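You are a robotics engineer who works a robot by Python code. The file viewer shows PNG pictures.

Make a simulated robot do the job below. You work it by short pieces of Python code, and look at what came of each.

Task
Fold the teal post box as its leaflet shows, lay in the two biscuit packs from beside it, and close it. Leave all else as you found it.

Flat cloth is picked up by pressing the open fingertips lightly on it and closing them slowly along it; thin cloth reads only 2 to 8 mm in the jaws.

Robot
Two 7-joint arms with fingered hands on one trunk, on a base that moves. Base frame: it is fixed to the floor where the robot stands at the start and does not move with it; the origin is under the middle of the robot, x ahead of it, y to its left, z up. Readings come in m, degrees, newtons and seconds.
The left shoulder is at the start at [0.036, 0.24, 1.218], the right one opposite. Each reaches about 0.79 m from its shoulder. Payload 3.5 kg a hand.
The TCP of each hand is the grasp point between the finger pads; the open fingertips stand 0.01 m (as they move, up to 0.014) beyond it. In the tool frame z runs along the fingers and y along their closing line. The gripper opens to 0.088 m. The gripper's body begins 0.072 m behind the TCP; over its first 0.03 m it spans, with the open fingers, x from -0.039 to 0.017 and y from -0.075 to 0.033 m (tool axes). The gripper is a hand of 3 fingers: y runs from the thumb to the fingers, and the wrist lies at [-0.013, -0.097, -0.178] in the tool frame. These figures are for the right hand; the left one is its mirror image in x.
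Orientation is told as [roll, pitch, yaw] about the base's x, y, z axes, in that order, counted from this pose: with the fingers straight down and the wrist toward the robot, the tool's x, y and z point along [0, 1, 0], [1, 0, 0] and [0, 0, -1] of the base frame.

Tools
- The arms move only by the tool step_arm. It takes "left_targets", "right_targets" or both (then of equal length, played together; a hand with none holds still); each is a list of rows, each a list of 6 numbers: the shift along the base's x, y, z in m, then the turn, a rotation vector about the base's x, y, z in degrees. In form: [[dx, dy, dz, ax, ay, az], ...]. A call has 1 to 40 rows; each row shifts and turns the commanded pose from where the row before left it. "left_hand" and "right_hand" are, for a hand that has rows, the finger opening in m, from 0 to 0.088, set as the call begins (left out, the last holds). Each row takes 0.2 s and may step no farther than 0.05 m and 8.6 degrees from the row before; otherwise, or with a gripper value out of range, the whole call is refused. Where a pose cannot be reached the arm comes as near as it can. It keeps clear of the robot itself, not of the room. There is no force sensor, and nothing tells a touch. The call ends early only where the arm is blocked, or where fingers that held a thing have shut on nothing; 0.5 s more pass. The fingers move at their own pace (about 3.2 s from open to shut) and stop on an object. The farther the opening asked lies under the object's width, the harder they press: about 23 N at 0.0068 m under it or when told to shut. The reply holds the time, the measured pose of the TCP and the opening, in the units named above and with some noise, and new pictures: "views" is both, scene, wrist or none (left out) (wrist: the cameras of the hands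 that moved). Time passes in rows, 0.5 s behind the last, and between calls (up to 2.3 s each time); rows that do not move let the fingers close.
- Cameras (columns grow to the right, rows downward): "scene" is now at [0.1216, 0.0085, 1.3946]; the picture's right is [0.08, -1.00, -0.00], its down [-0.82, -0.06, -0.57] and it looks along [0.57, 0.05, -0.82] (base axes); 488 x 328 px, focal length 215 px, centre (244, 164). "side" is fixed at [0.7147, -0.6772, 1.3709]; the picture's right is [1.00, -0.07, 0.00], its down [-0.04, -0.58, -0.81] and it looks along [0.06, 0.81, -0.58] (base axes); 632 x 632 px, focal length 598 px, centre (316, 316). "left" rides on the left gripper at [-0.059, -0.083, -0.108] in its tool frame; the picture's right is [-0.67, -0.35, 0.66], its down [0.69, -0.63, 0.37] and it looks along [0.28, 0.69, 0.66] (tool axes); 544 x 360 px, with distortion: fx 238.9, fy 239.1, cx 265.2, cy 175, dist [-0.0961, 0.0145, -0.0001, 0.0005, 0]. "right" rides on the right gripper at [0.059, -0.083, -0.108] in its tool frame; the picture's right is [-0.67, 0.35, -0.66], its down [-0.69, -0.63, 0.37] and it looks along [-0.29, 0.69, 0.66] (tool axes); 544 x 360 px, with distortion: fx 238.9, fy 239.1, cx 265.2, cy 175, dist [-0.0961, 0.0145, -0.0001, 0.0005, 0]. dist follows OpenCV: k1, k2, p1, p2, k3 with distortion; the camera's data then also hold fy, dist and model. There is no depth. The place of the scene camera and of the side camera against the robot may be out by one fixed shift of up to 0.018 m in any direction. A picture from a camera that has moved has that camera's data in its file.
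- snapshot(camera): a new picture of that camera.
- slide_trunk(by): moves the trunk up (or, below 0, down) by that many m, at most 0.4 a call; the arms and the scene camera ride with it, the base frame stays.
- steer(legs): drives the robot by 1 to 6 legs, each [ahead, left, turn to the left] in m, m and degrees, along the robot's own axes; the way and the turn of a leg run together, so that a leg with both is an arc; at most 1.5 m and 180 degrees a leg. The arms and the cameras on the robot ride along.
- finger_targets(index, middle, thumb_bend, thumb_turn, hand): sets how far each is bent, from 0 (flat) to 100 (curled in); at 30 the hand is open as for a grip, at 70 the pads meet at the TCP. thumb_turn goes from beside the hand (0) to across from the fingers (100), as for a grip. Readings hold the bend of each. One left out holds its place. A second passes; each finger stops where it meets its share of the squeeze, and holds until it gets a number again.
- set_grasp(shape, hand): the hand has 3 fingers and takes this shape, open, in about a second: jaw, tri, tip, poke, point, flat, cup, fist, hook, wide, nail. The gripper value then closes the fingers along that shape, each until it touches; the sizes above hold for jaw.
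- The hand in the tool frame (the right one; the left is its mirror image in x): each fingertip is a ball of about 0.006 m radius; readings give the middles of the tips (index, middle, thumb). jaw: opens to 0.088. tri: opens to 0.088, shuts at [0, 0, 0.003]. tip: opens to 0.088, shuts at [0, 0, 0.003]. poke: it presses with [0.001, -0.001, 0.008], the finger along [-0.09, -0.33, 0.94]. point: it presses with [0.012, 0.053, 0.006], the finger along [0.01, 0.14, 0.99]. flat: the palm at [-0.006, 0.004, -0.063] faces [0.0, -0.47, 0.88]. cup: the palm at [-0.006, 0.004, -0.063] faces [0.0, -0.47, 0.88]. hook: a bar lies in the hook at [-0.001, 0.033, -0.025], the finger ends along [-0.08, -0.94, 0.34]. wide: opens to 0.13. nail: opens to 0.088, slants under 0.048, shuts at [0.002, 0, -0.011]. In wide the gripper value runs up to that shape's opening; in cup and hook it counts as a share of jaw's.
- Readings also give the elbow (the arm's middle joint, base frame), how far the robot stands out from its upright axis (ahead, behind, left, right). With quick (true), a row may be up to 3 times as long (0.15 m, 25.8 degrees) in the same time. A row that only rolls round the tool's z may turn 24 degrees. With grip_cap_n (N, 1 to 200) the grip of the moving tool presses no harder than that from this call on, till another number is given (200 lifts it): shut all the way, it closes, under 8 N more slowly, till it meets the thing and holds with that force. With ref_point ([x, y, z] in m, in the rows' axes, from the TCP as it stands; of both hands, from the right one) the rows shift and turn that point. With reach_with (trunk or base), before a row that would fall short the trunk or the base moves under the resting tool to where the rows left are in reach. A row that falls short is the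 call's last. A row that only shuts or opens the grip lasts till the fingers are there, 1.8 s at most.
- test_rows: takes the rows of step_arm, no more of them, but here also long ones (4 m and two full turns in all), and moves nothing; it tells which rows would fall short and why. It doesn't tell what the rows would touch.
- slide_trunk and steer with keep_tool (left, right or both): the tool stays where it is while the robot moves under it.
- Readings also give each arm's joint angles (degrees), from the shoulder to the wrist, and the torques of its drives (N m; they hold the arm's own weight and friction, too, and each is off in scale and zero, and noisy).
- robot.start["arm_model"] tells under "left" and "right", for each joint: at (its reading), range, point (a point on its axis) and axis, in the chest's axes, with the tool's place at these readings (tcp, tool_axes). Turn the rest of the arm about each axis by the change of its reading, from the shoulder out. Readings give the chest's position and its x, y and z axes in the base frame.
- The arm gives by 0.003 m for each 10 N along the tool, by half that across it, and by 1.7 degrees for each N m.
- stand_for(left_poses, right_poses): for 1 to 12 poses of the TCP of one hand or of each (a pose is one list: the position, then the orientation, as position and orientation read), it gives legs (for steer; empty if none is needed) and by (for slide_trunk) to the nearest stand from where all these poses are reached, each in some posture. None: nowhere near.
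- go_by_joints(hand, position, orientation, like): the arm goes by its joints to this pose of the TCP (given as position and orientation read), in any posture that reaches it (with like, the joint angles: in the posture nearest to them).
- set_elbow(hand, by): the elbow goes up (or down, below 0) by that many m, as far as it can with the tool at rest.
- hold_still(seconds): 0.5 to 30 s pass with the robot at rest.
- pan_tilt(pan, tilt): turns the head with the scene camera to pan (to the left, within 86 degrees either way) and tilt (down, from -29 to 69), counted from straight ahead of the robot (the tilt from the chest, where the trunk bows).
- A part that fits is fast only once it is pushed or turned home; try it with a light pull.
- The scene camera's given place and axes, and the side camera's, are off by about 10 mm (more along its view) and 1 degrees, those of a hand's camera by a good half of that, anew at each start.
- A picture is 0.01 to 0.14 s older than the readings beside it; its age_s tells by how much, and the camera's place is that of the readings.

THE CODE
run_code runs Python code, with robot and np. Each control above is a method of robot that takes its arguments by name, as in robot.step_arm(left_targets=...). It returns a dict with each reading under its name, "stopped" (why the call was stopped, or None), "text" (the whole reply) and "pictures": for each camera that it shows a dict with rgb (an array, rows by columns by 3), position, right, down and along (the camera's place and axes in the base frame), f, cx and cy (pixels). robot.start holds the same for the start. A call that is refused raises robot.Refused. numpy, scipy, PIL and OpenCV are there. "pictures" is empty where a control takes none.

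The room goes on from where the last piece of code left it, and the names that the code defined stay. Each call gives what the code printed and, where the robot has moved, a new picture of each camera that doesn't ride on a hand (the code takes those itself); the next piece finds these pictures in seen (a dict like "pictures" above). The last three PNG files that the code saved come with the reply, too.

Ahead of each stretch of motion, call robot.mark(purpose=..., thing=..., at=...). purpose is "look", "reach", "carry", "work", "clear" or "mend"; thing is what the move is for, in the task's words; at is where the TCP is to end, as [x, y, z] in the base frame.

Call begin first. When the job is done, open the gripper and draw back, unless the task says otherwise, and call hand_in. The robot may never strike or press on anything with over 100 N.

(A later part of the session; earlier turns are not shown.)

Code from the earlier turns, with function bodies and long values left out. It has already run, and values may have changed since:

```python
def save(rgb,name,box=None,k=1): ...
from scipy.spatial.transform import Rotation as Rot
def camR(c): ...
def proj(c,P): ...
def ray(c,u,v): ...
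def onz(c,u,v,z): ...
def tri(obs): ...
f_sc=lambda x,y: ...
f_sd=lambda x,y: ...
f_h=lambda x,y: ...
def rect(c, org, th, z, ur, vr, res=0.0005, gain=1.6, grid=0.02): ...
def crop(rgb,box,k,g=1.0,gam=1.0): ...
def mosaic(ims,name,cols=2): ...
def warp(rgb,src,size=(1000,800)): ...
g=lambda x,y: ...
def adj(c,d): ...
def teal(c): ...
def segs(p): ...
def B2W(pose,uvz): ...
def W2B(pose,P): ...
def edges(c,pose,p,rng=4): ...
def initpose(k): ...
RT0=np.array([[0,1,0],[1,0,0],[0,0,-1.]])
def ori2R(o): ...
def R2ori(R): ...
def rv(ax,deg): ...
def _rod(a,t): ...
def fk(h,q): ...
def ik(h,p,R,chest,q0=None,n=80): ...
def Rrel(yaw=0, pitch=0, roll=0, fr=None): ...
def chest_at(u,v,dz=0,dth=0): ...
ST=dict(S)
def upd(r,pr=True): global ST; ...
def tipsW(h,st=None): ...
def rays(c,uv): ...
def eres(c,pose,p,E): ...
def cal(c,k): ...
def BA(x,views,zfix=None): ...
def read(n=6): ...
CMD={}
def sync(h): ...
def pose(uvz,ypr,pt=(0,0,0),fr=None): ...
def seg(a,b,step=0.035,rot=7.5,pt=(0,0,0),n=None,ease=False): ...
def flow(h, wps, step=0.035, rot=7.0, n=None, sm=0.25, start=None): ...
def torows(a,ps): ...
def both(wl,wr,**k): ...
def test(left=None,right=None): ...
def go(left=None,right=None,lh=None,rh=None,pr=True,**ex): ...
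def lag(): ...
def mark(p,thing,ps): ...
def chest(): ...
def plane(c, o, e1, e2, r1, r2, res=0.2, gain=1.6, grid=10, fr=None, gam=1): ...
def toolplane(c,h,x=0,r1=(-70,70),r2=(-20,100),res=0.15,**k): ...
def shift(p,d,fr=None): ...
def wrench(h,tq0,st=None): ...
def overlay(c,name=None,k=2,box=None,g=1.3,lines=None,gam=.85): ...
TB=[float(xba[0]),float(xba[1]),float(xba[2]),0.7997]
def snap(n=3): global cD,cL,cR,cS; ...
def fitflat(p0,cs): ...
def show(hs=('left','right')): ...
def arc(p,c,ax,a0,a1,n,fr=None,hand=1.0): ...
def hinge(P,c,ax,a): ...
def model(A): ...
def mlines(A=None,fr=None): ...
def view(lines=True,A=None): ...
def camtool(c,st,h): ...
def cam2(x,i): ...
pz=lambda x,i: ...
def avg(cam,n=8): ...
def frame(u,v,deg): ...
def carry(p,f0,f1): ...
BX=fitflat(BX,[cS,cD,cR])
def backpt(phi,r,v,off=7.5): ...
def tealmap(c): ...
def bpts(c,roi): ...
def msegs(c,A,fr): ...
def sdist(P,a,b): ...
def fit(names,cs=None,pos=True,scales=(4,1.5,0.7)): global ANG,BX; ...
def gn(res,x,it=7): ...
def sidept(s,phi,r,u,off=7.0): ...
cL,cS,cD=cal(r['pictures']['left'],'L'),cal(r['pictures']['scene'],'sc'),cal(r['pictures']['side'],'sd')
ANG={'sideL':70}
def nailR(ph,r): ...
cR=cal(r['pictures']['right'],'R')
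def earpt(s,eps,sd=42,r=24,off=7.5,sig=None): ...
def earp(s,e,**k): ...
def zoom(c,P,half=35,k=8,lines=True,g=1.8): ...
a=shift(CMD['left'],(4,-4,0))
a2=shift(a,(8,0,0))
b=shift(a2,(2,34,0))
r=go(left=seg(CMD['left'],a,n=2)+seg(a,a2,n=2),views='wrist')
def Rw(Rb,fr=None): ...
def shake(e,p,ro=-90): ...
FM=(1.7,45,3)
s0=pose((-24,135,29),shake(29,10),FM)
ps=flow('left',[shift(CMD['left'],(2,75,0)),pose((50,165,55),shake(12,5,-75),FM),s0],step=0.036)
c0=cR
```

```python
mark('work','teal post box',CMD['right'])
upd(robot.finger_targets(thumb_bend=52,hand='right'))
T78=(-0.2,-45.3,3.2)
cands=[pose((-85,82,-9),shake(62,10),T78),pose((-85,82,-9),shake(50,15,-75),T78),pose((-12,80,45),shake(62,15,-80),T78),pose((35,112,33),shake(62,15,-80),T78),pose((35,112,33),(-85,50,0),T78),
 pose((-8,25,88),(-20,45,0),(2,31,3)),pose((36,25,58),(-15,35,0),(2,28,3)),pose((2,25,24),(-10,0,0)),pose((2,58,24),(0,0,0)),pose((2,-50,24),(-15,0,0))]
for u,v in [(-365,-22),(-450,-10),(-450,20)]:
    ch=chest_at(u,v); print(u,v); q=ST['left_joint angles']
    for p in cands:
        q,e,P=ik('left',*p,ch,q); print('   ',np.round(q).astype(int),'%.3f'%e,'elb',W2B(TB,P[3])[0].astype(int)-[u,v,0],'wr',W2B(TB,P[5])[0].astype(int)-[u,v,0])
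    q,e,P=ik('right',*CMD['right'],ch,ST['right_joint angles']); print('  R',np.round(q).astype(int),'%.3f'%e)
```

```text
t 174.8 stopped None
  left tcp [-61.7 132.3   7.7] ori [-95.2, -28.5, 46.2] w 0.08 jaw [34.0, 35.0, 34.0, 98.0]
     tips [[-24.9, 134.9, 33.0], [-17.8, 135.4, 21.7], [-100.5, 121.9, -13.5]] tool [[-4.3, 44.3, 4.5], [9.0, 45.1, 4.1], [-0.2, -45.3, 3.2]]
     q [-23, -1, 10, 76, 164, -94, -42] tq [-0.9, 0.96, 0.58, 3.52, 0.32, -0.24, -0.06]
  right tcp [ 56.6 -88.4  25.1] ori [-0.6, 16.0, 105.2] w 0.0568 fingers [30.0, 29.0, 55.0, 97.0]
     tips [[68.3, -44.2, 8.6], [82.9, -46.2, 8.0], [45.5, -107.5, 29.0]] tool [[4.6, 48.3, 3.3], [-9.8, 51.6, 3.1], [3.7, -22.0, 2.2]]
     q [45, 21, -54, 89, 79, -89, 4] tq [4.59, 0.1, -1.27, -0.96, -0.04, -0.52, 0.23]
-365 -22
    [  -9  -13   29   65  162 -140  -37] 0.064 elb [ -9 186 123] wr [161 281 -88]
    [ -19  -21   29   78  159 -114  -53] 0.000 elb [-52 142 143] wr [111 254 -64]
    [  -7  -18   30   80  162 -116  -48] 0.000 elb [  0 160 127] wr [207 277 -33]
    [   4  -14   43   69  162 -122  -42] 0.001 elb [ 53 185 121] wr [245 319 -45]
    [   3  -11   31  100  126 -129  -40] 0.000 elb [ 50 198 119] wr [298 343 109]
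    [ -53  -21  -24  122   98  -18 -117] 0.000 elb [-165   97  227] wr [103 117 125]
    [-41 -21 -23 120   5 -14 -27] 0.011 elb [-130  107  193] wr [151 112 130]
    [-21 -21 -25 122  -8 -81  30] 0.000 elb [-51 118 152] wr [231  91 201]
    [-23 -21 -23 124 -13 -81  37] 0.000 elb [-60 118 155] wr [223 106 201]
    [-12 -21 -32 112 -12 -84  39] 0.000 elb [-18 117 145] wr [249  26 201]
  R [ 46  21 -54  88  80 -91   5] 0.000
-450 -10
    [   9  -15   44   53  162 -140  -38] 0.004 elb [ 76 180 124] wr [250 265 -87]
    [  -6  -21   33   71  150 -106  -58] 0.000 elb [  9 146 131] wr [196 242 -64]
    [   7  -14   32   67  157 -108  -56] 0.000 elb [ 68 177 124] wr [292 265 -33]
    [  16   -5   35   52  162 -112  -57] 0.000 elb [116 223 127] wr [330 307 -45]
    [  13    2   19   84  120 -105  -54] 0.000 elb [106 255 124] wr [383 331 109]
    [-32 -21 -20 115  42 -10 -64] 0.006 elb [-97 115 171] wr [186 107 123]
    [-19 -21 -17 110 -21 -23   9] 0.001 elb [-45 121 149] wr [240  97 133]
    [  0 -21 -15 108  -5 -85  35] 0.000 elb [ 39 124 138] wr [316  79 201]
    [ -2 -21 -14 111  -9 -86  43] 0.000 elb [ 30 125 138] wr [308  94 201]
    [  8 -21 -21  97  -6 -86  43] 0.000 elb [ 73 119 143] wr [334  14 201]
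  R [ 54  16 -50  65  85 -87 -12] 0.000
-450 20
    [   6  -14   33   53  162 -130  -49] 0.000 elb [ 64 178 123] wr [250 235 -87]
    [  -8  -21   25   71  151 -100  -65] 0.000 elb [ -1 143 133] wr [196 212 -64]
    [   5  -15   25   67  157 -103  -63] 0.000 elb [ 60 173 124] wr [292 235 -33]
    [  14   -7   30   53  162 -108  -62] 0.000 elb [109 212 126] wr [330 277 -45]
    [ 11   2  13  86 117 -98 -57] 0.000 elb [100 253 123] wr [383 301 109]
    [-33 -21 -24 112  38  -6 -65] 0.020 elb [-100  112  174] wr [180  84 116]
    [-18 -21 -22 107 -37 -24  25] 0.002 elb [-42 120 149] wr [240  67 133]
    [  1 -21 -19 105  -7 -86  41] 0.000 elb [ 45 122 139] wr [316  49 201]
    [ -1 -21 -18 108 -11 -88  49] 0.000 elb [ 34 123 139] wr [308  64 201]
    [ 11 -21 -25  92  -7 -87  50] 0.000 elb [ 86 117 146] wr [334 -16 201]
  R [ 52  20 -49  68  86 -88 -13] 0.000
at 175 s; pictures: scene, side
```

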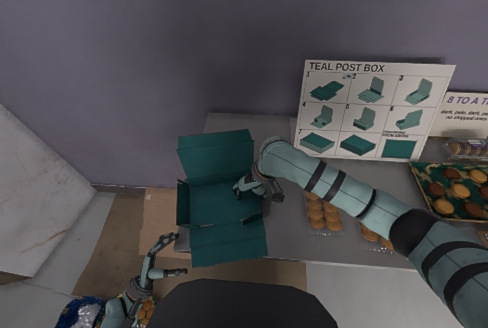

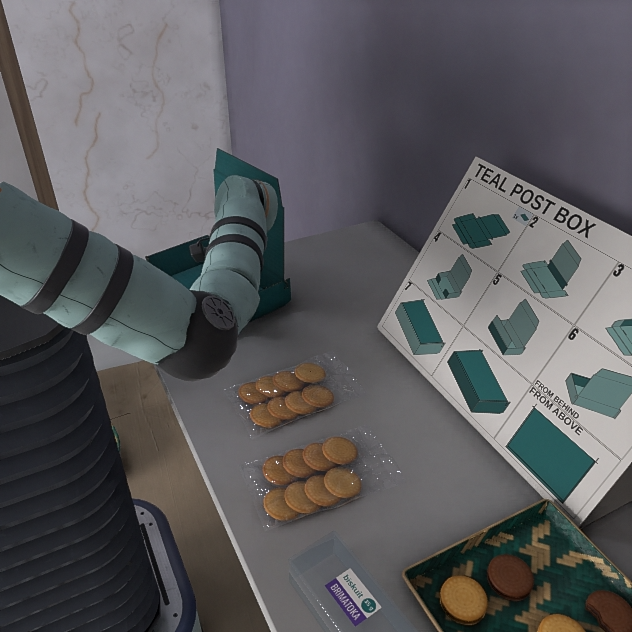

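```python
mark('reach','teal post box',CMD['left'])
r=upd(robot.steer(legs=[[-0.08,0,0]],keep_tool='both')); lag(); print(r['robot x, y, heading'],r['chest position'],W2B(TB,[[*r['robot x, y, heading'][:2],0]]))
snap(1); fit(['sideL','back','lid','sideR','earL','earR'],scales=(5,2,1)); view(); show()
```

```text
t 176.8 stopped None
  left tcp [-60.4 132.8   9.9] ori [-95.4, -28.6, 46.2] w 0.08 jaw [34.0, 35.0, 34.0, 98.0]
     tips [[-23.6, 135.5, 35.2], [-16.5, 135.9, 24.0], [-99.2, 122.5, -11.3]] tool [[-4.3, 44.3, 4.5], [9.0, 45.1, 4.1], [-0.2, -45.3, 3.2]]
     q [-11, 0, 12, 69, 160, -88, -43] tq [1.47, 0.99, 0.33, 3.93, 0.29, -0.15, -0.04]
  right tcp [ 57.4 -86.3  26.5] ori [-0.5, 16.3, 105.2] w 0.0616 fingers [30.0, 30.0, 52.0, 97.0]
     tips [[69.0, -42.1, 9.7], [82.6, -44.1, 9.8], [44.5, -109.5, 31.4]] tool [[4.6, 48.3, 3.3], [-8.8, 51.1, 2.5], [3.9, -26.6, 2.6]]
     q [54, 15, -50, 66, 84, -85, -11] tq [5.91, 1.18, -0.5, -0.41, -0.62, -0.59, 0.19]
  lag left [-0.2 -1.7  1.2] [ 0.11 -0.04 -0.06]
  lag right [1.8 1.1 6.3] [ 1.63 -0.68 -0.09]
[0.1946, -0.0548, 22.4] [0.184, -0.0597, 1.2225] [[-441.9963  -25.8816 -799.7   ]]
fit {'sideL': 54.4, 'back': 89.4, 'sideR': 93.9, 'earR': 75.9, 'earL': 66.5, 'lid': -1.9} box [-32.3  39.3] 13.08 moved [ 1.3  1.6 -0.4] [238, 519, 168, 229]
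t 176.8 stopped None
  left tcp [-62.6 130.8   9.9] ori [-95.4, -28.6, 46.2] w 0.08 jaw [34.0, 35.0, 34.0, 98.0]
     tips [[-25.9, 133.7, 35.2], [-18.8, 134.1, 24.0], [-101.3, 120.1, -11.3]] tool [[-4.3, 44.3, 4.5], [9.0, 45.1, 4.1], [-0.2, -45.3, 3.2]]
     q [-11, 0, 12, 69, 160, -88, -43] tq [1.47, 0.99, 0.33, 3.93, 0.29, -0.15, -0.04]
  right tcp [ 56.6 -87.5  26.5] ori [-0.5, 16.3, 105.2] w 0.0616 fingers [30.0, 30.0, 52.0, 97.0]
     tips [[68.0, -43.3, 9.7], [81.6, -45.2, 9.8], [44.0, -110.9, 31.4]] tool [[4.6, 48.3, 3.3], [-8.8, 51.1, 2.5], [3.9, -26.6, 2.6]]
     q [54, 15, -50, 66, 84, -85, -11] tq [5.91, 1.18, -0.5, -0.41, -0.62, -0.59, 0.19]
at 177 s; pictures: scene, side, a.png, b.png, c.png
```

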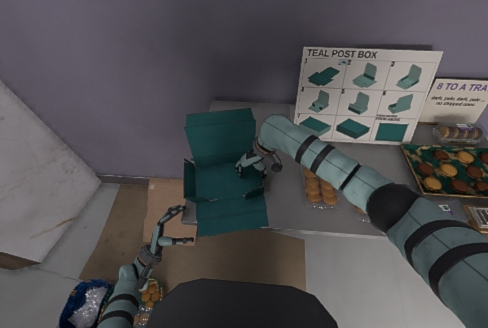

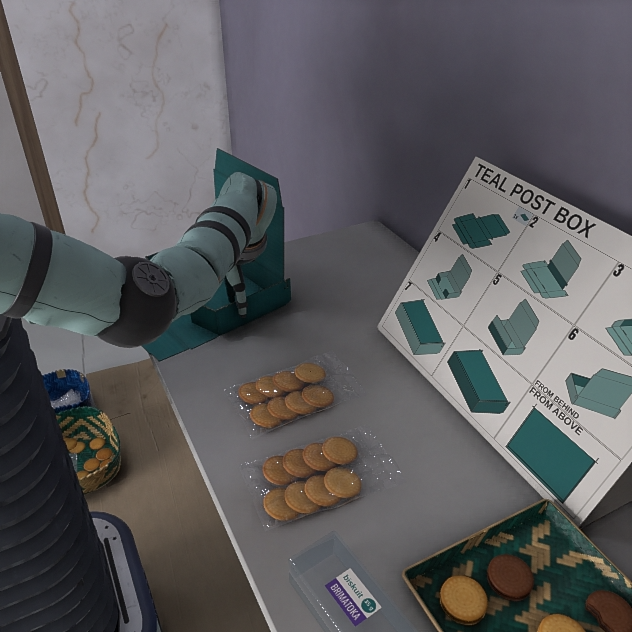

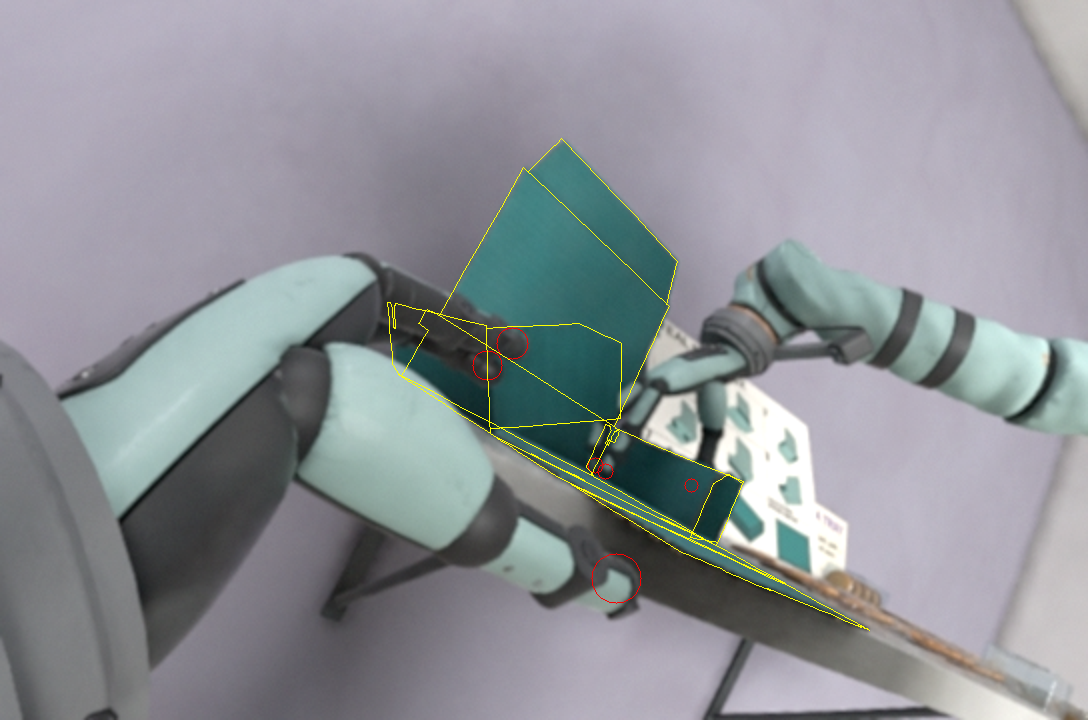

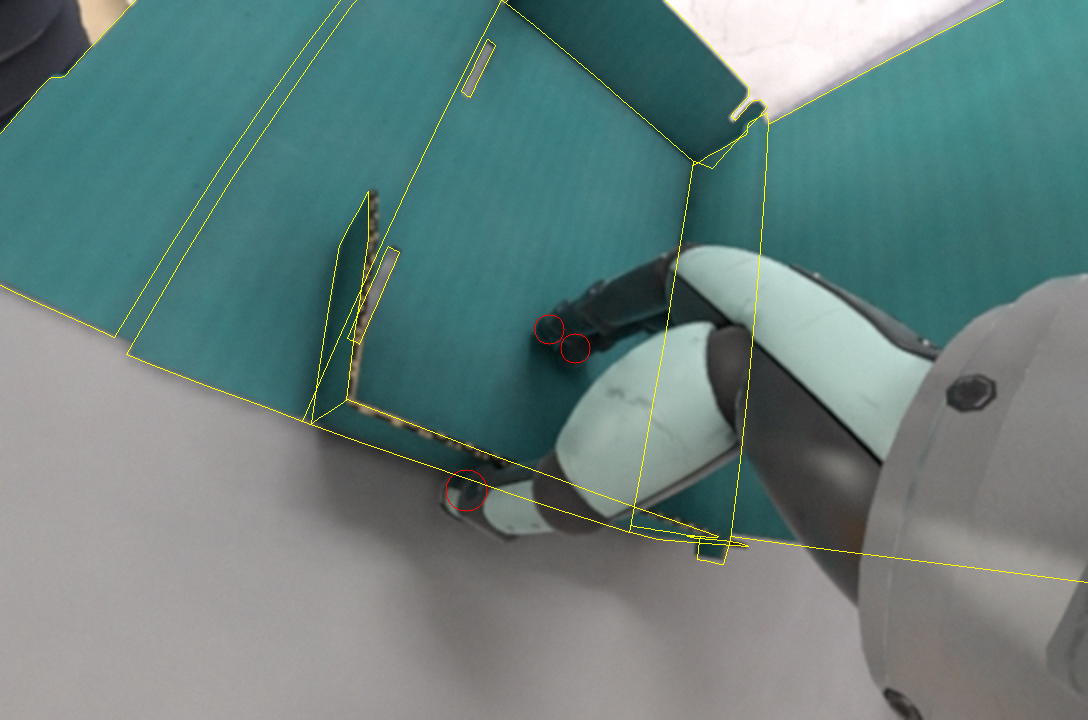

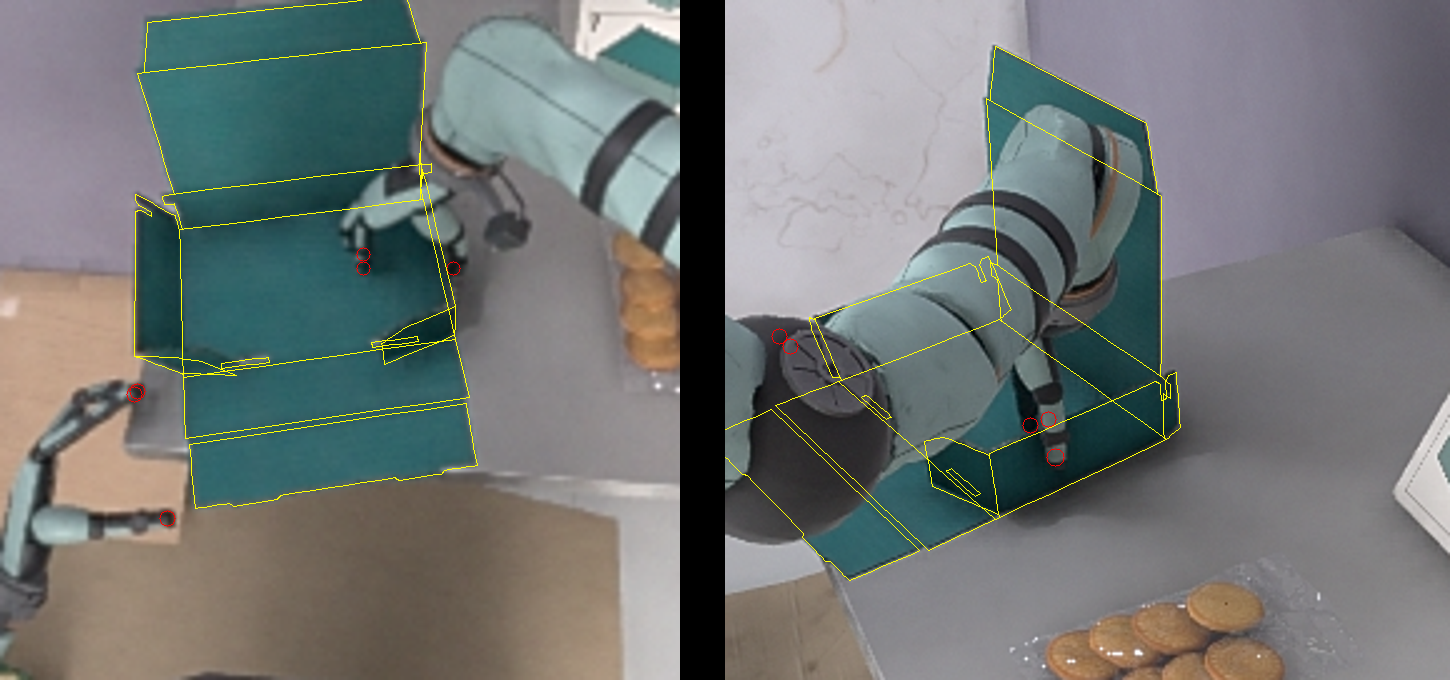

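```python
def frontpt(al,r,v,off=8):
    a=np.radians(al); return (-0.5-r*np.cos(a)-off*np.sin(a),v,0.8+r*np.sin(a)-off*np.cos(a))
RS=shake(56,14,-80)
W=[pose((-92,112,-14),shake(50,13,-83),T78),pose((-88,82,-12),RS,T78)]
ps=flow('left',W,step=0.02)
ps+=flow('left',[pose(frontpt(*a),RS,T78) for a in [(3,87,82),(14,82,81),(25,70,79),(35,60,77),(46,52,76)]],step=0.011,start=ps[-1]); test(left=ps)
mark('work','teal post box',ps[-1]); go(left=ps); show(['right'])
snap(1); ANG.update(front=45); fit(['sideL','sideR','earL','earR','front','spine'],scales=(8,3,1)); view()
```

```text
14 rows: left hand would fall short: row 6 (row 6: the arm would meet the robot's body; short by 0.011 m and 2.0 degrees; another posture of the arm reaches the last pose; with reach_with the robot looks for a place from which the rows are in reach)
left fingertips at the last pose, as now bent (base frame): [[0.495, 0.238, 0.909], [0.503, 0.247, 0.902], [0.471, 0.198, 0.831]]
t 179.1 stopped None
  left tcp [-63.9 103.7  23. ] ori [-99.6, -54.2, 58.5] w 0.08 jaw [34.0, 35.0, 34.0, 98.0]
     tips [[-42.3, 108.9, 61.8], [-31.4, 111.6, 54.8], [-87.6, 90.2, -13.3]] tool [[-4.3, 44.3, 4.5], [9.0, 45.1, 4.1], [-0.2, -45.3, 3.2]]
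     q [-4, -10, 25, 62, 164, -113, -56] tq [2.41, -0.85, -0.62, 3.49, 0.25, -0.04, 0.01]
  lag left [-45.8   3.6 -46.7] [-0.41  1.8  -0.91]
  lag right [4.6 2.  6.4] [ 2.21 -0.85  0.14]
t 179.1 stopped None
  right tcp [ 59.5 -87.3  26.6] ori [-0.6, 15.7, 105.4] w 0.0612 fingers [30.0, 26.0, 55.0, 97.0]
     tips [[70.8, -42.8, 10.3], [85.7, -41.4, 8.5], [46.9, -110.7, 31.3]] tool [[4.6, 48.3, 3.3], [-8.9, 55.0, 3.4], [3.9, -26.6, 2.6]]
     q [54, 15, -50, 66, 84, -85, -12] tq [10.8, 0.96, 2.37, 1.66, 0.0, 0.01, 0.17]
fit {'sideL': 56.5, 'back': 89.4, 'sideR': 93.8, 'earR': 77.2, 'earL': 61.1, 'lid': -1.9, 'front': 13.4, 'spine': -6.0} box [-29.4  46.1] 13.56 moved [4.3 5.9 0.5] [168, 474, 168, 236]
at 179 s; pictures: scene, side, a.png, b.png, c.png
```

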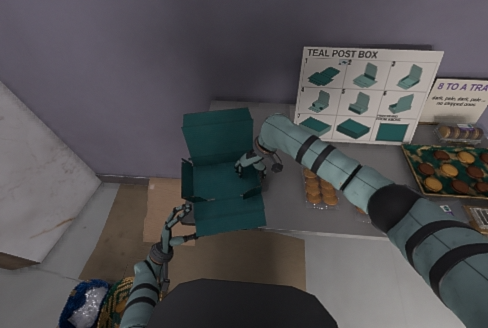

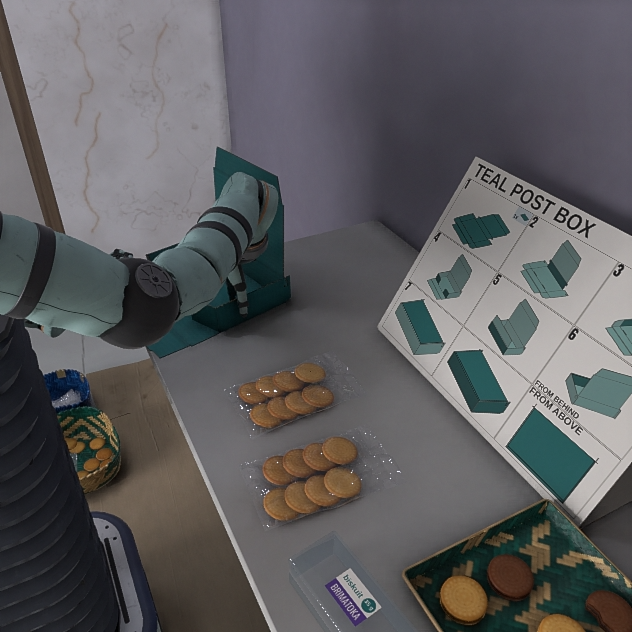

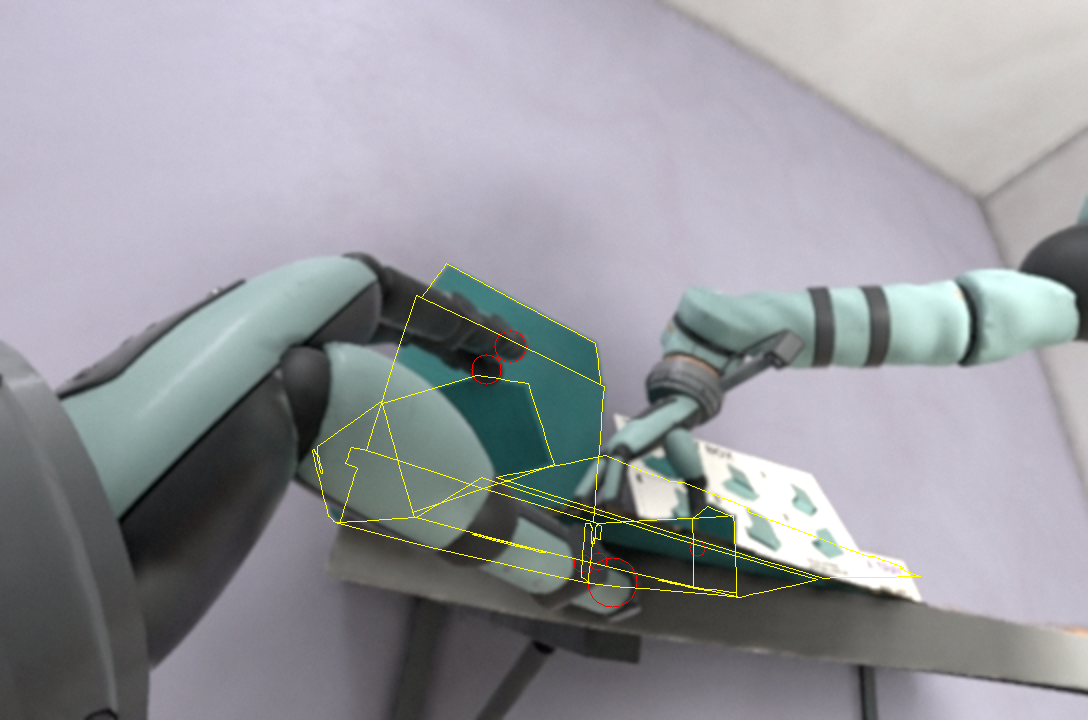

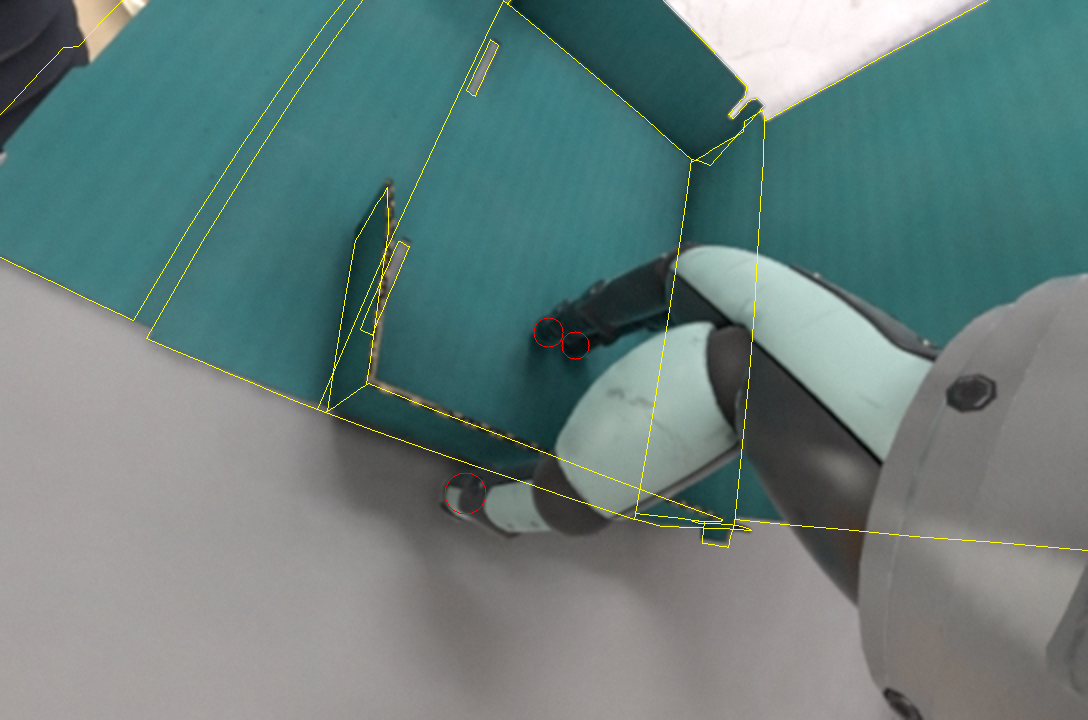

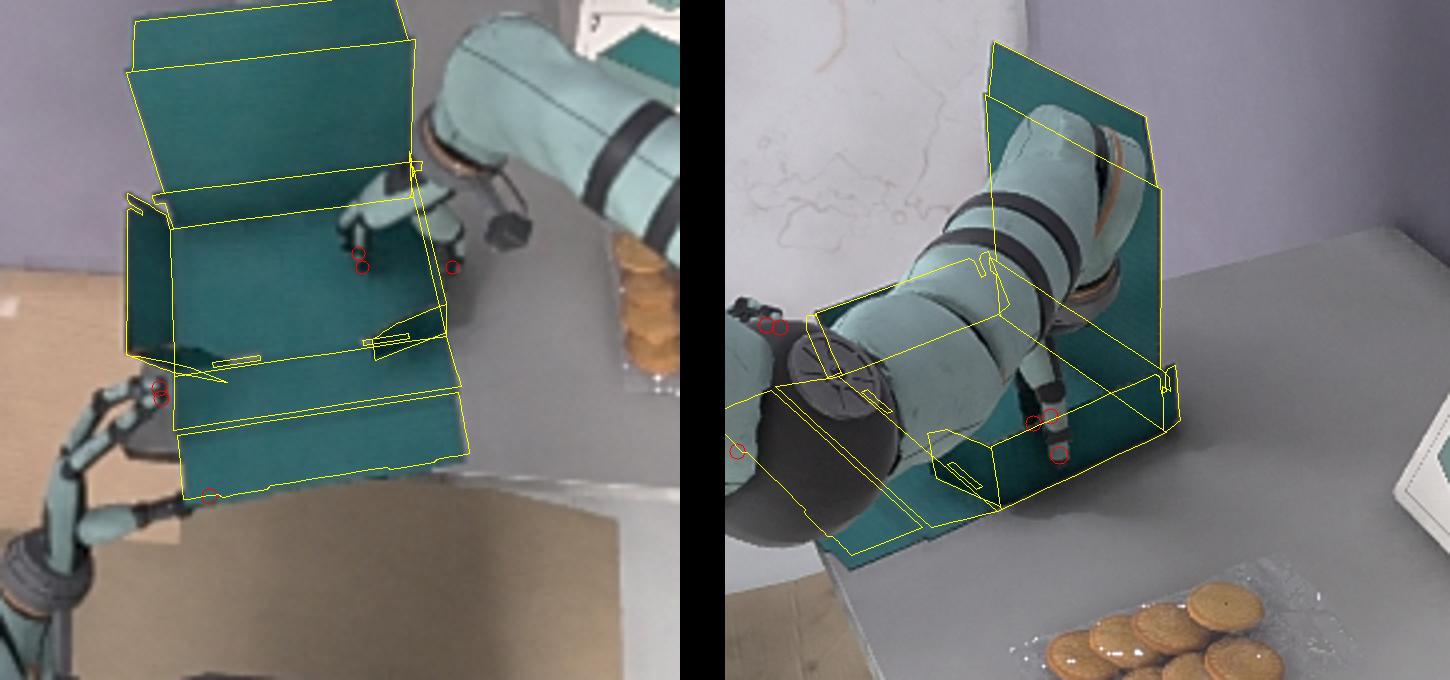

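```python
print(ST['text'])
ANG.update(front=0,spine=0,earL=73); snap(2); fit(['sideL','sideR','earL','earR'],scales=(3,1)); show()
overlay(cR,'a.png',2,lines=mlines(),g=1.6)
```

```text
time: 179.1
left_position: [0.4368, 0.2085, 0.8227]
left_orientation: [-99.6, -54.2, 58.5]
left_width: 0.08
left_shape: jaw
left_bend: [34.0, 35.0, 34.0, 98.0]
left_fingertips: [[-0.0043, 0.0443, 0.0045], [0.009, 0.0451, 0.0041], [-0.0002, -0.0453, 0.0032]]
left_joint angles: [-4.2, -10.0, 25.4, 62.2, 164.3, -112.6, -56.4]
left_joint torques: [2.41, -0.85, -0.62, 3.49, 0.25, -0.04, 0.01]
left_elbow: [0.133, 0.1372, 0.9193]
left hand out of reach, approached as far as the arm can: row 6 (row 6: the arm would meet the robot's body; short by 0.01 m and 2.0 degrees)
right_position: [0.648, 0.1242, 0.8263]
right_orientation: [-0.6, 15.7, 105.4]
right_width: 0.0612
right_shape: fingers
right_bend: [30.0, 26.0, 55.0, 97.0]
right_fingertips: [[0.0046, 0.0483, 0.0033], [-0.0089, 0.055, 0.0034], [0.0039, -0.0266, 0.0026]]
right_joint angles: [53.8, 15.2, -49.6, 66.5, 83.5, -85.1, -11.5]
right_joint torques: [10.8, 0.96, 2.37, 1.66, 0.0, 0.01, 0.17]
right_elbow: [0.5587, -0.1805, 1.0432]
left joints allow a turn about the tool's z of: [0.0, 0.0]
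trunk travel left (down, up): [-0.295, 0.159]
robot x, y, heading: [0.1948, -0.0547, 22.4]
stands out: [0.545, 0.263, 0.333, 0.331]
chest position: [0.1871, -0.0591, 1.2236]
chest axes: [[0.9226, 0.3796, -0.0694], [-0.3805, 0.9248, 0.0], [0.0642, 0.0264, 0.9976]]
head pan, tilt: [4.4, 51.4]
fit {'sideL': 55.3, 'back': 89.4, 'sideR': 92.7, 'earR': 76.4, 'earL': 71.8, 'lid': -1.9, 'front': 0.0, 'spine': 0.0} box [-29.6  46.8] 13.26 moved [-0.   0.8 -0.3] [165, 491, 164, 230]
t 179.1 stopped None
  left tcp [-67.9  97.3  23. ] ori [-99.6, -54.2, 58.5] w 0.08 jaw [34.0, 35.0, 34.0, 98.0]
     tips [[-46.4, 102.4, 61.8], [-35.4, 105.1, 54.8], [-91.7, 83.8, -13.3]] tool [[-4.3, 44.3, 4.5], [9.0, 45.1, 4.1], [-0.2, -45.3, 3.2]]
     q [-4, -10, 25, 62, 164, -113, -56] tq [2.41, -0.85, -0.62, 3.49, 0.25, -0.04, 0.01]
  right tcp [ 54.9 -94.1  26.6] ori [-0.6, 15.7, 105.4] w 0.0612 fingers [30.0, 26.0, 55.0, 97.0]
     tips [[66.3, -49.7, 10.3], [81.2, -48.3, 8.5], [42.2, -117.5, 31.3]] tool [[4.6, 48.3, 3.3], [-8.9, 55.0, 3.4], [3.9, -26.6, 2.6]]
     q [54, 15, -50, 66, 84, -85, -12] tq [10.8, 0.96, 2.37, 1.66, 0.0, 0.01, 0.17]
at 179 s; pictures: a.png
```

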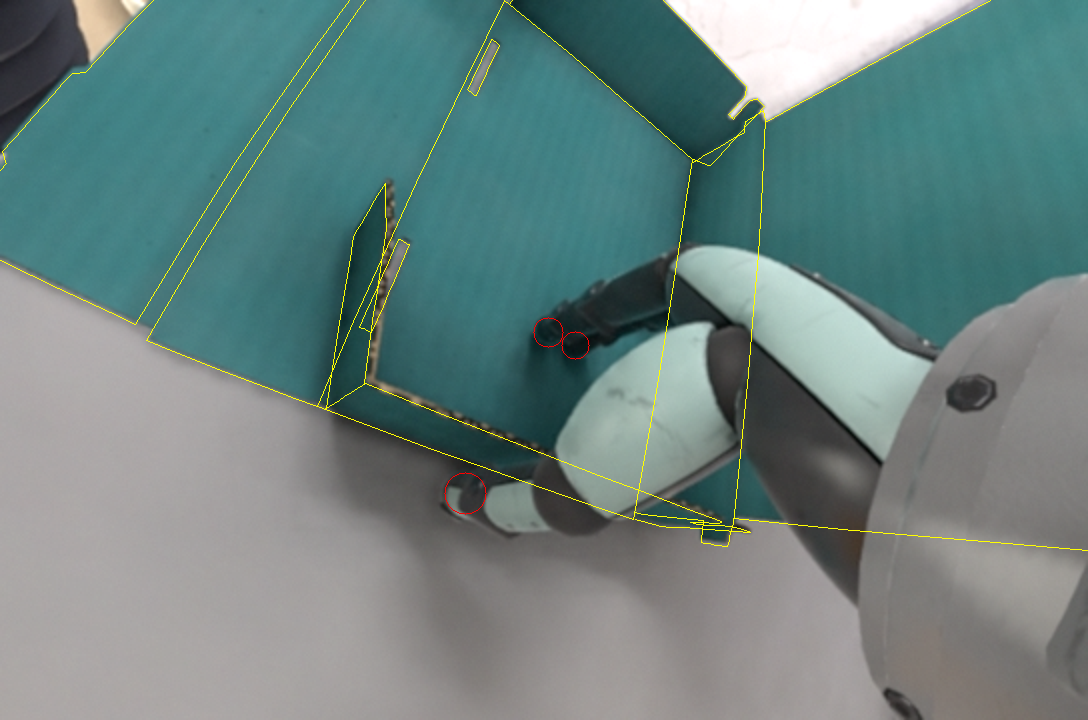

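```python
sync('left');sync('right')
def test(left=None,right=None,pr=True):
    n=max(len(left or []),len(right or [])); kw={}
    for h,p in (('left',left),('right',right)):
        if p: kw[h+'_targets']=torows(CMD[h],p+[p[-1]]*(n-len(p)))[:40]
    t=robot.test_rows(**kw)['text']; ok=t.startswith('every row')
    if pr or not ok: print(n,'rows:',t.split('\n')[0][:200])
    return ok
def go(left=None,right=None,lh=None,rh=None,pr=True,check=True,**ex):
    if check and not test(left,right,False): raise RuntimeError('not in reach, nothing moved')
    n=max(len(left or []),len(right or [])); P={h:p+[p[-1]]*(n-len(p)) for h,p in (('left',left),('right',right)) if p}
    assert n<=40
    kw={h+'_targets':torows(CMD[h],P[h]) for h in P}
    if lh is not None: kw['left_hand']=lh
    if rh is not None: kw['right_hand']=rh
    r=upd(robot.step_arm(**kw,**ex),False)
    for h in P: CMD[h]=P[h][-1]
    if r['stopped'] or 'out of reach' in r['text']:
        print(r['text']); [sync(h) for h in P]; raise RuntimeError('stopped')
    if pr: show(list(P)); lag()
    return r
def liftpath(O):
    return flow('left',[pose((-91,86,-17),O,T78)]+[pose(frontpt(*a,off=13),O,T78) for a in [(3,88,86),(14,82,85),(25,70,84),(35,60,84),(46,52,84)]],step=0.011)
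for O in [(-70,62,0),(-60,65,0),(-50,62,0),(-75,58,0),(-60,60,-15),(-40,66,0)]:
    print(O); test(left=liftpath(O))
print(Rot.from_matrix(rv([0,0,1],-np.degrees(BX[2]))@CMD['left'][1]@RT0.T).as_euler('ZXY',degrees=True))
```

```text
(-70, 62, 0)
16 rows: every row is in reach
(-60, 65, 0)
16 rows: every row is in reach
(-50, 62, 0)
17 rows: left hand would fall short: row 1 (row 1: the arm would meet the robot's body; short by 0.002 m and 4.0 degrees; another posture of the arm reaches the last pose; with reach_with the robot looks for a
(-75, 58, 0)
17 rows: every row is in reach
(-60, 60, -15)
15 rows: every row is in reach
(-40, 66, 0)
17 rows: left hand would fall short: row 1, 2, 3, 4, 5, 6, 7, 8, 9, 10, 11 (row 1: the arm would meet the robot's body; short by 0.002 m and 4.0 degrees; another posture of the arm reaches the last pose; with 
[-78.819  -35.2234 -96.8584]
at 179 s; pictures: scene, side
```

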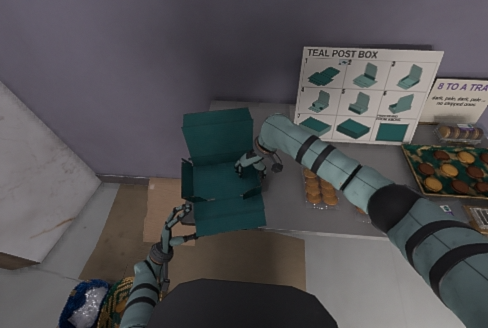

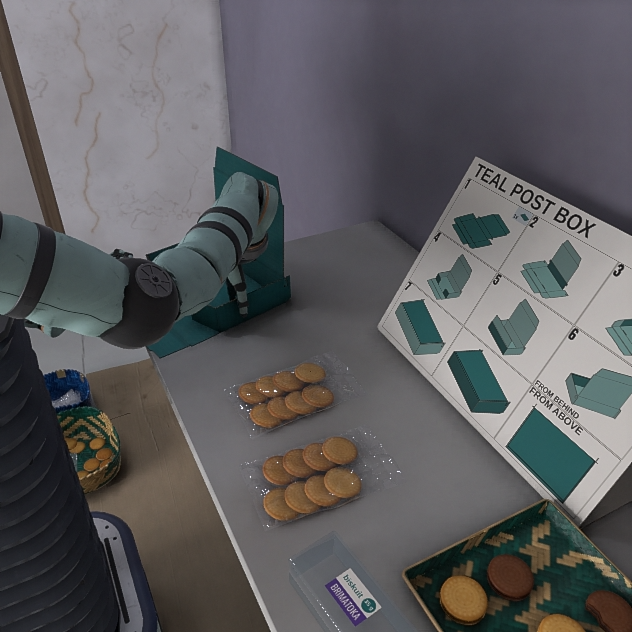

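```python
OL=(-62,65,-5); ps=liftpath(OL)
mark('work','teal post box',ps[-1]); go(left=ps,right=seg(CMD['right'],shift(CMD['right'],(0,0.5,-4)),n=2))
snap(1); ANG.update(front=45); fit(['sideL','sideR','earL','earR','front','spine'],scales=(8,3,1)); view()
```

```text
t 182.5 stopped None
  left tcp [-36.4  72.3  72.7] ori [-11.8, -64.6, -15.7] w 0.079 jaw [34.0, 35.0, 35.0, 98.0]
     tips [[-26.5, 51.8, 111.2], [-14.8, 58.1, 110.9], [-46.7, 84.5, 30.7]] tool [[-4.3, 44.3, 4.5], [9.0, 45.1, 4.1], [0.3, -44.8, 3.6]]
     q [-15, 8, -1, 99, 137, -63, -88] tq [3.3, 1.5, 1.19, 5.0, 0.53, 0.19, -0.07]
  right tcp [ 54.7 -93.   24.3] ori [-0.7, 15.2, 105.1] w 0.0611 fingers [30.0, 25.0, 55.0, 97.0]
     tips [[66.4, -48.5, 8.4], [83.8, -45.3, 8.2], [41.9, -116.3, 28.7]] tool [[4.6, 48.3, 3.3], [-10.6, 57.1, 1.3], [3.9, -26.6, 2.6]]
     q [54, 15, -49, 66, 83, -84, -12] tq [7.91, 1.1, 0.86, 0.47, -0.2, -0.53, 0.12]
  lag left [-1.6  0.4  1.3] [-0.07 -0.02  0.08]
  lag right [-0.3  0.6  1.7] [ 0.48 -0.16 -0.27]
fit {'sideL': 67.0, 'back': 89.4, 'sideR': 85.7, 'earR': 84.1, 'earL': 53.8, 'lid': -1.9, 'front': 39.6, 'spine': 5.5} box [-27.4  50.1] 12.15 moved [ 2.9  2.7 -1.1] [287, 412, 116, 200]
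at 182 s; pictures: scene, side, a.png, b.png, c.png
```

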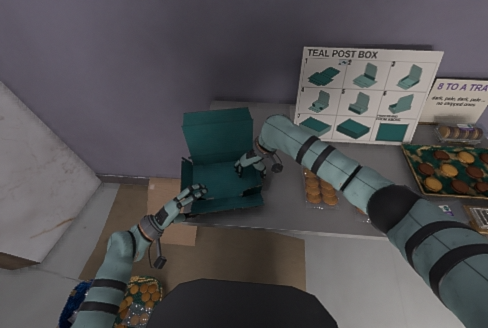

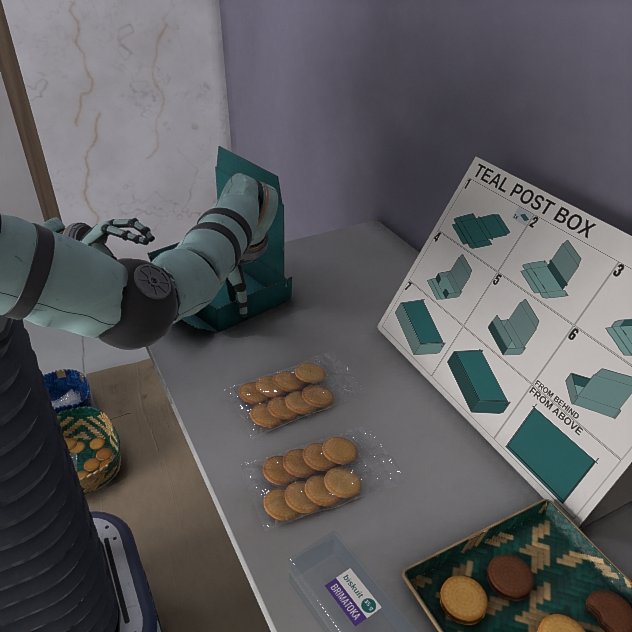

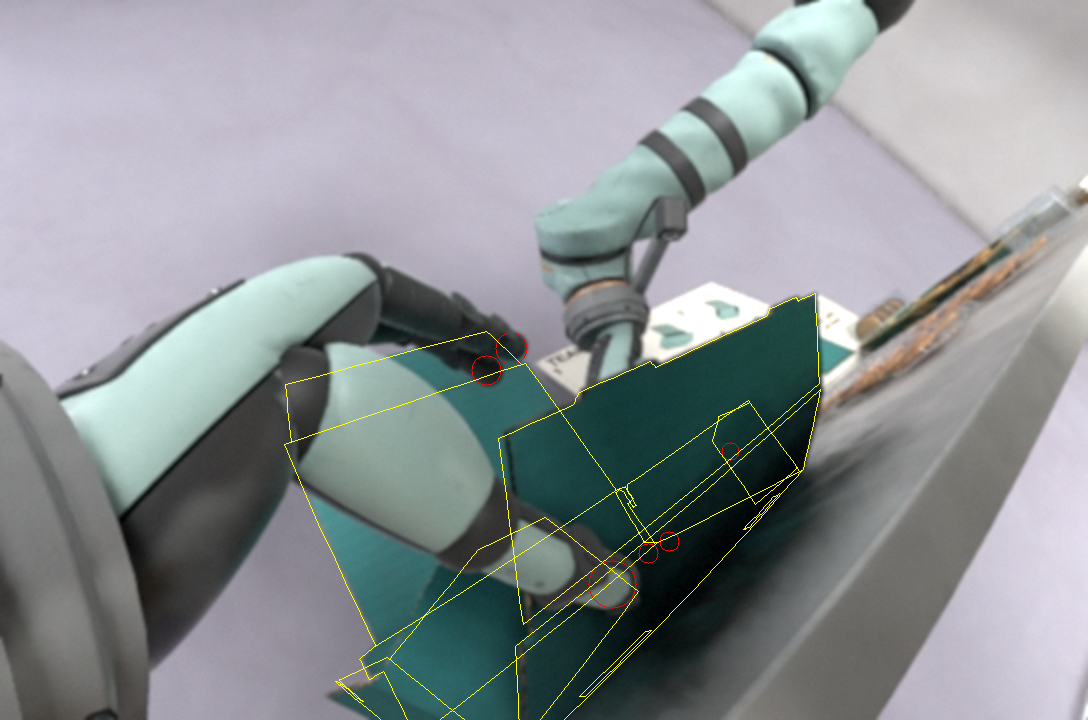

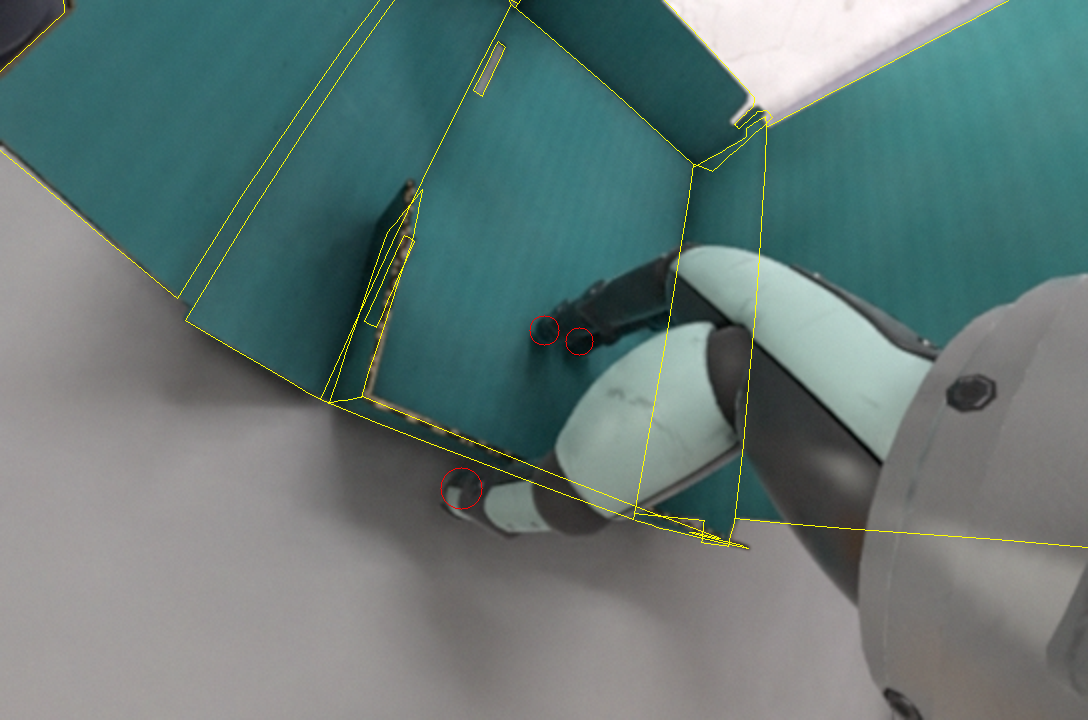

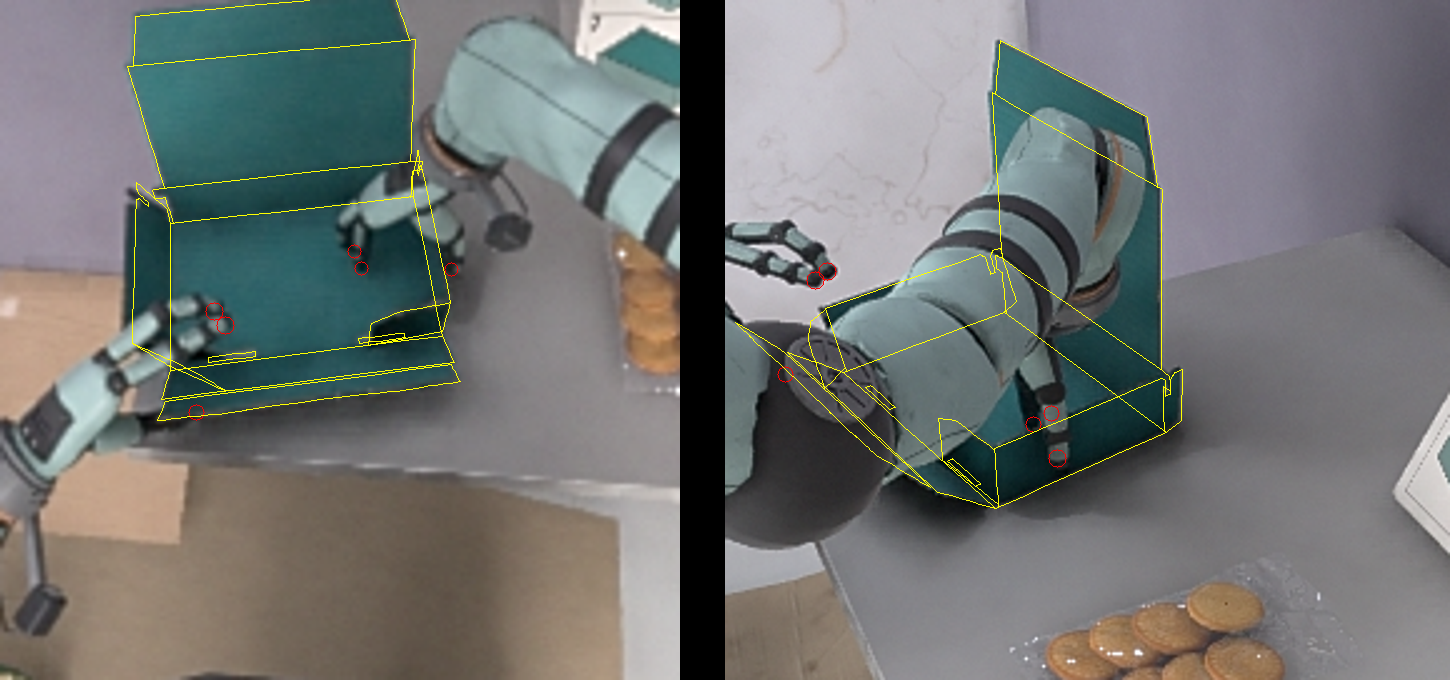

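```python
ANG.update(sideL=55,earL=72)
ps=flow('left',[pose(frontpt(al,r,v,off),(y,65,-5),T78) for al,r,v,off,y in [(52,46,80,12,-61),(65,42,78,10,-59),(78,40,76,8.5,-57),(91,39,75,7.5,-55)]],step=0.009)
mark('work','teal post box',ps[-1])
go(right=seg(CMD['right'],shift(CMD['right'],(1,3.5,-3.5)),n=2),left=[CMD['left']]+ps)
snap(1); ANG.update(front=86,spine=1,earL=88,earR=89); fit(['sideR','front','spine'],scales=(6,3,1)); view()
```

```text
t 184.5 stopped None
  left tcp [ 4.5 64.  82.8] ori [-12.6, -64.3, -9.6] w 0.0809 jaw [34.0, 35.0, 33.0, 98.0]
     tips [[16.9, 44.8, 121.2], [27.9, 52.4, 120.9], [-8.3, 76.2, 40.1]] tool [[-4.3, 44.3, 4.5], [9.0, 45.1, 4.1], [0.4, -46.1, 2.6]]
     q [-10, 8, -2, 98, 135, -53, -91] tq [4.37, 1.61, 1.26, 5.35, 0.4, 0.16, -0.05]
  right tcp [ 54.  -92.5  25.1] ori [-0.9, 14.5, 105.1] w 0.0612 fingers [30.0, 27.0, 55.0, 97.0]
     tips [[64.9, -47.7, 9.7], [81.3, -46.1, 8.0], [41.6, -116.2, 29.2]] tool [[4.6, 48.3, 3.3], [-10.3, 55.4, 3.5], [3.9, -26.6, 2.6]]
     q [54, 15, -49, 65, 83, -83, -13] tq [5.58, 1.07, -0.89, -0.68, -0.35, -0.79, 0.14]
  lag left [-0.7 -0.   0.6] [-0.21  0.41 -0.43]
  lag right [-0.6 -0.9  6. ] [ 1.16 -0.43 -0.22]
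fit {'sideL': 55.0, 'back': 89.4, 'sideR': 87.2, 'earR': 89.0, 'earL': 88.0, 'lid': -1.9, 'front': 82.1, 'spine': 5.0} box [-27.3  50.4] 12.3 moved [0.2 0.3 0.2] [308, 476, 120, 217]
at 184 s; pictures: scene, side, a.png, b.png, c.png
```

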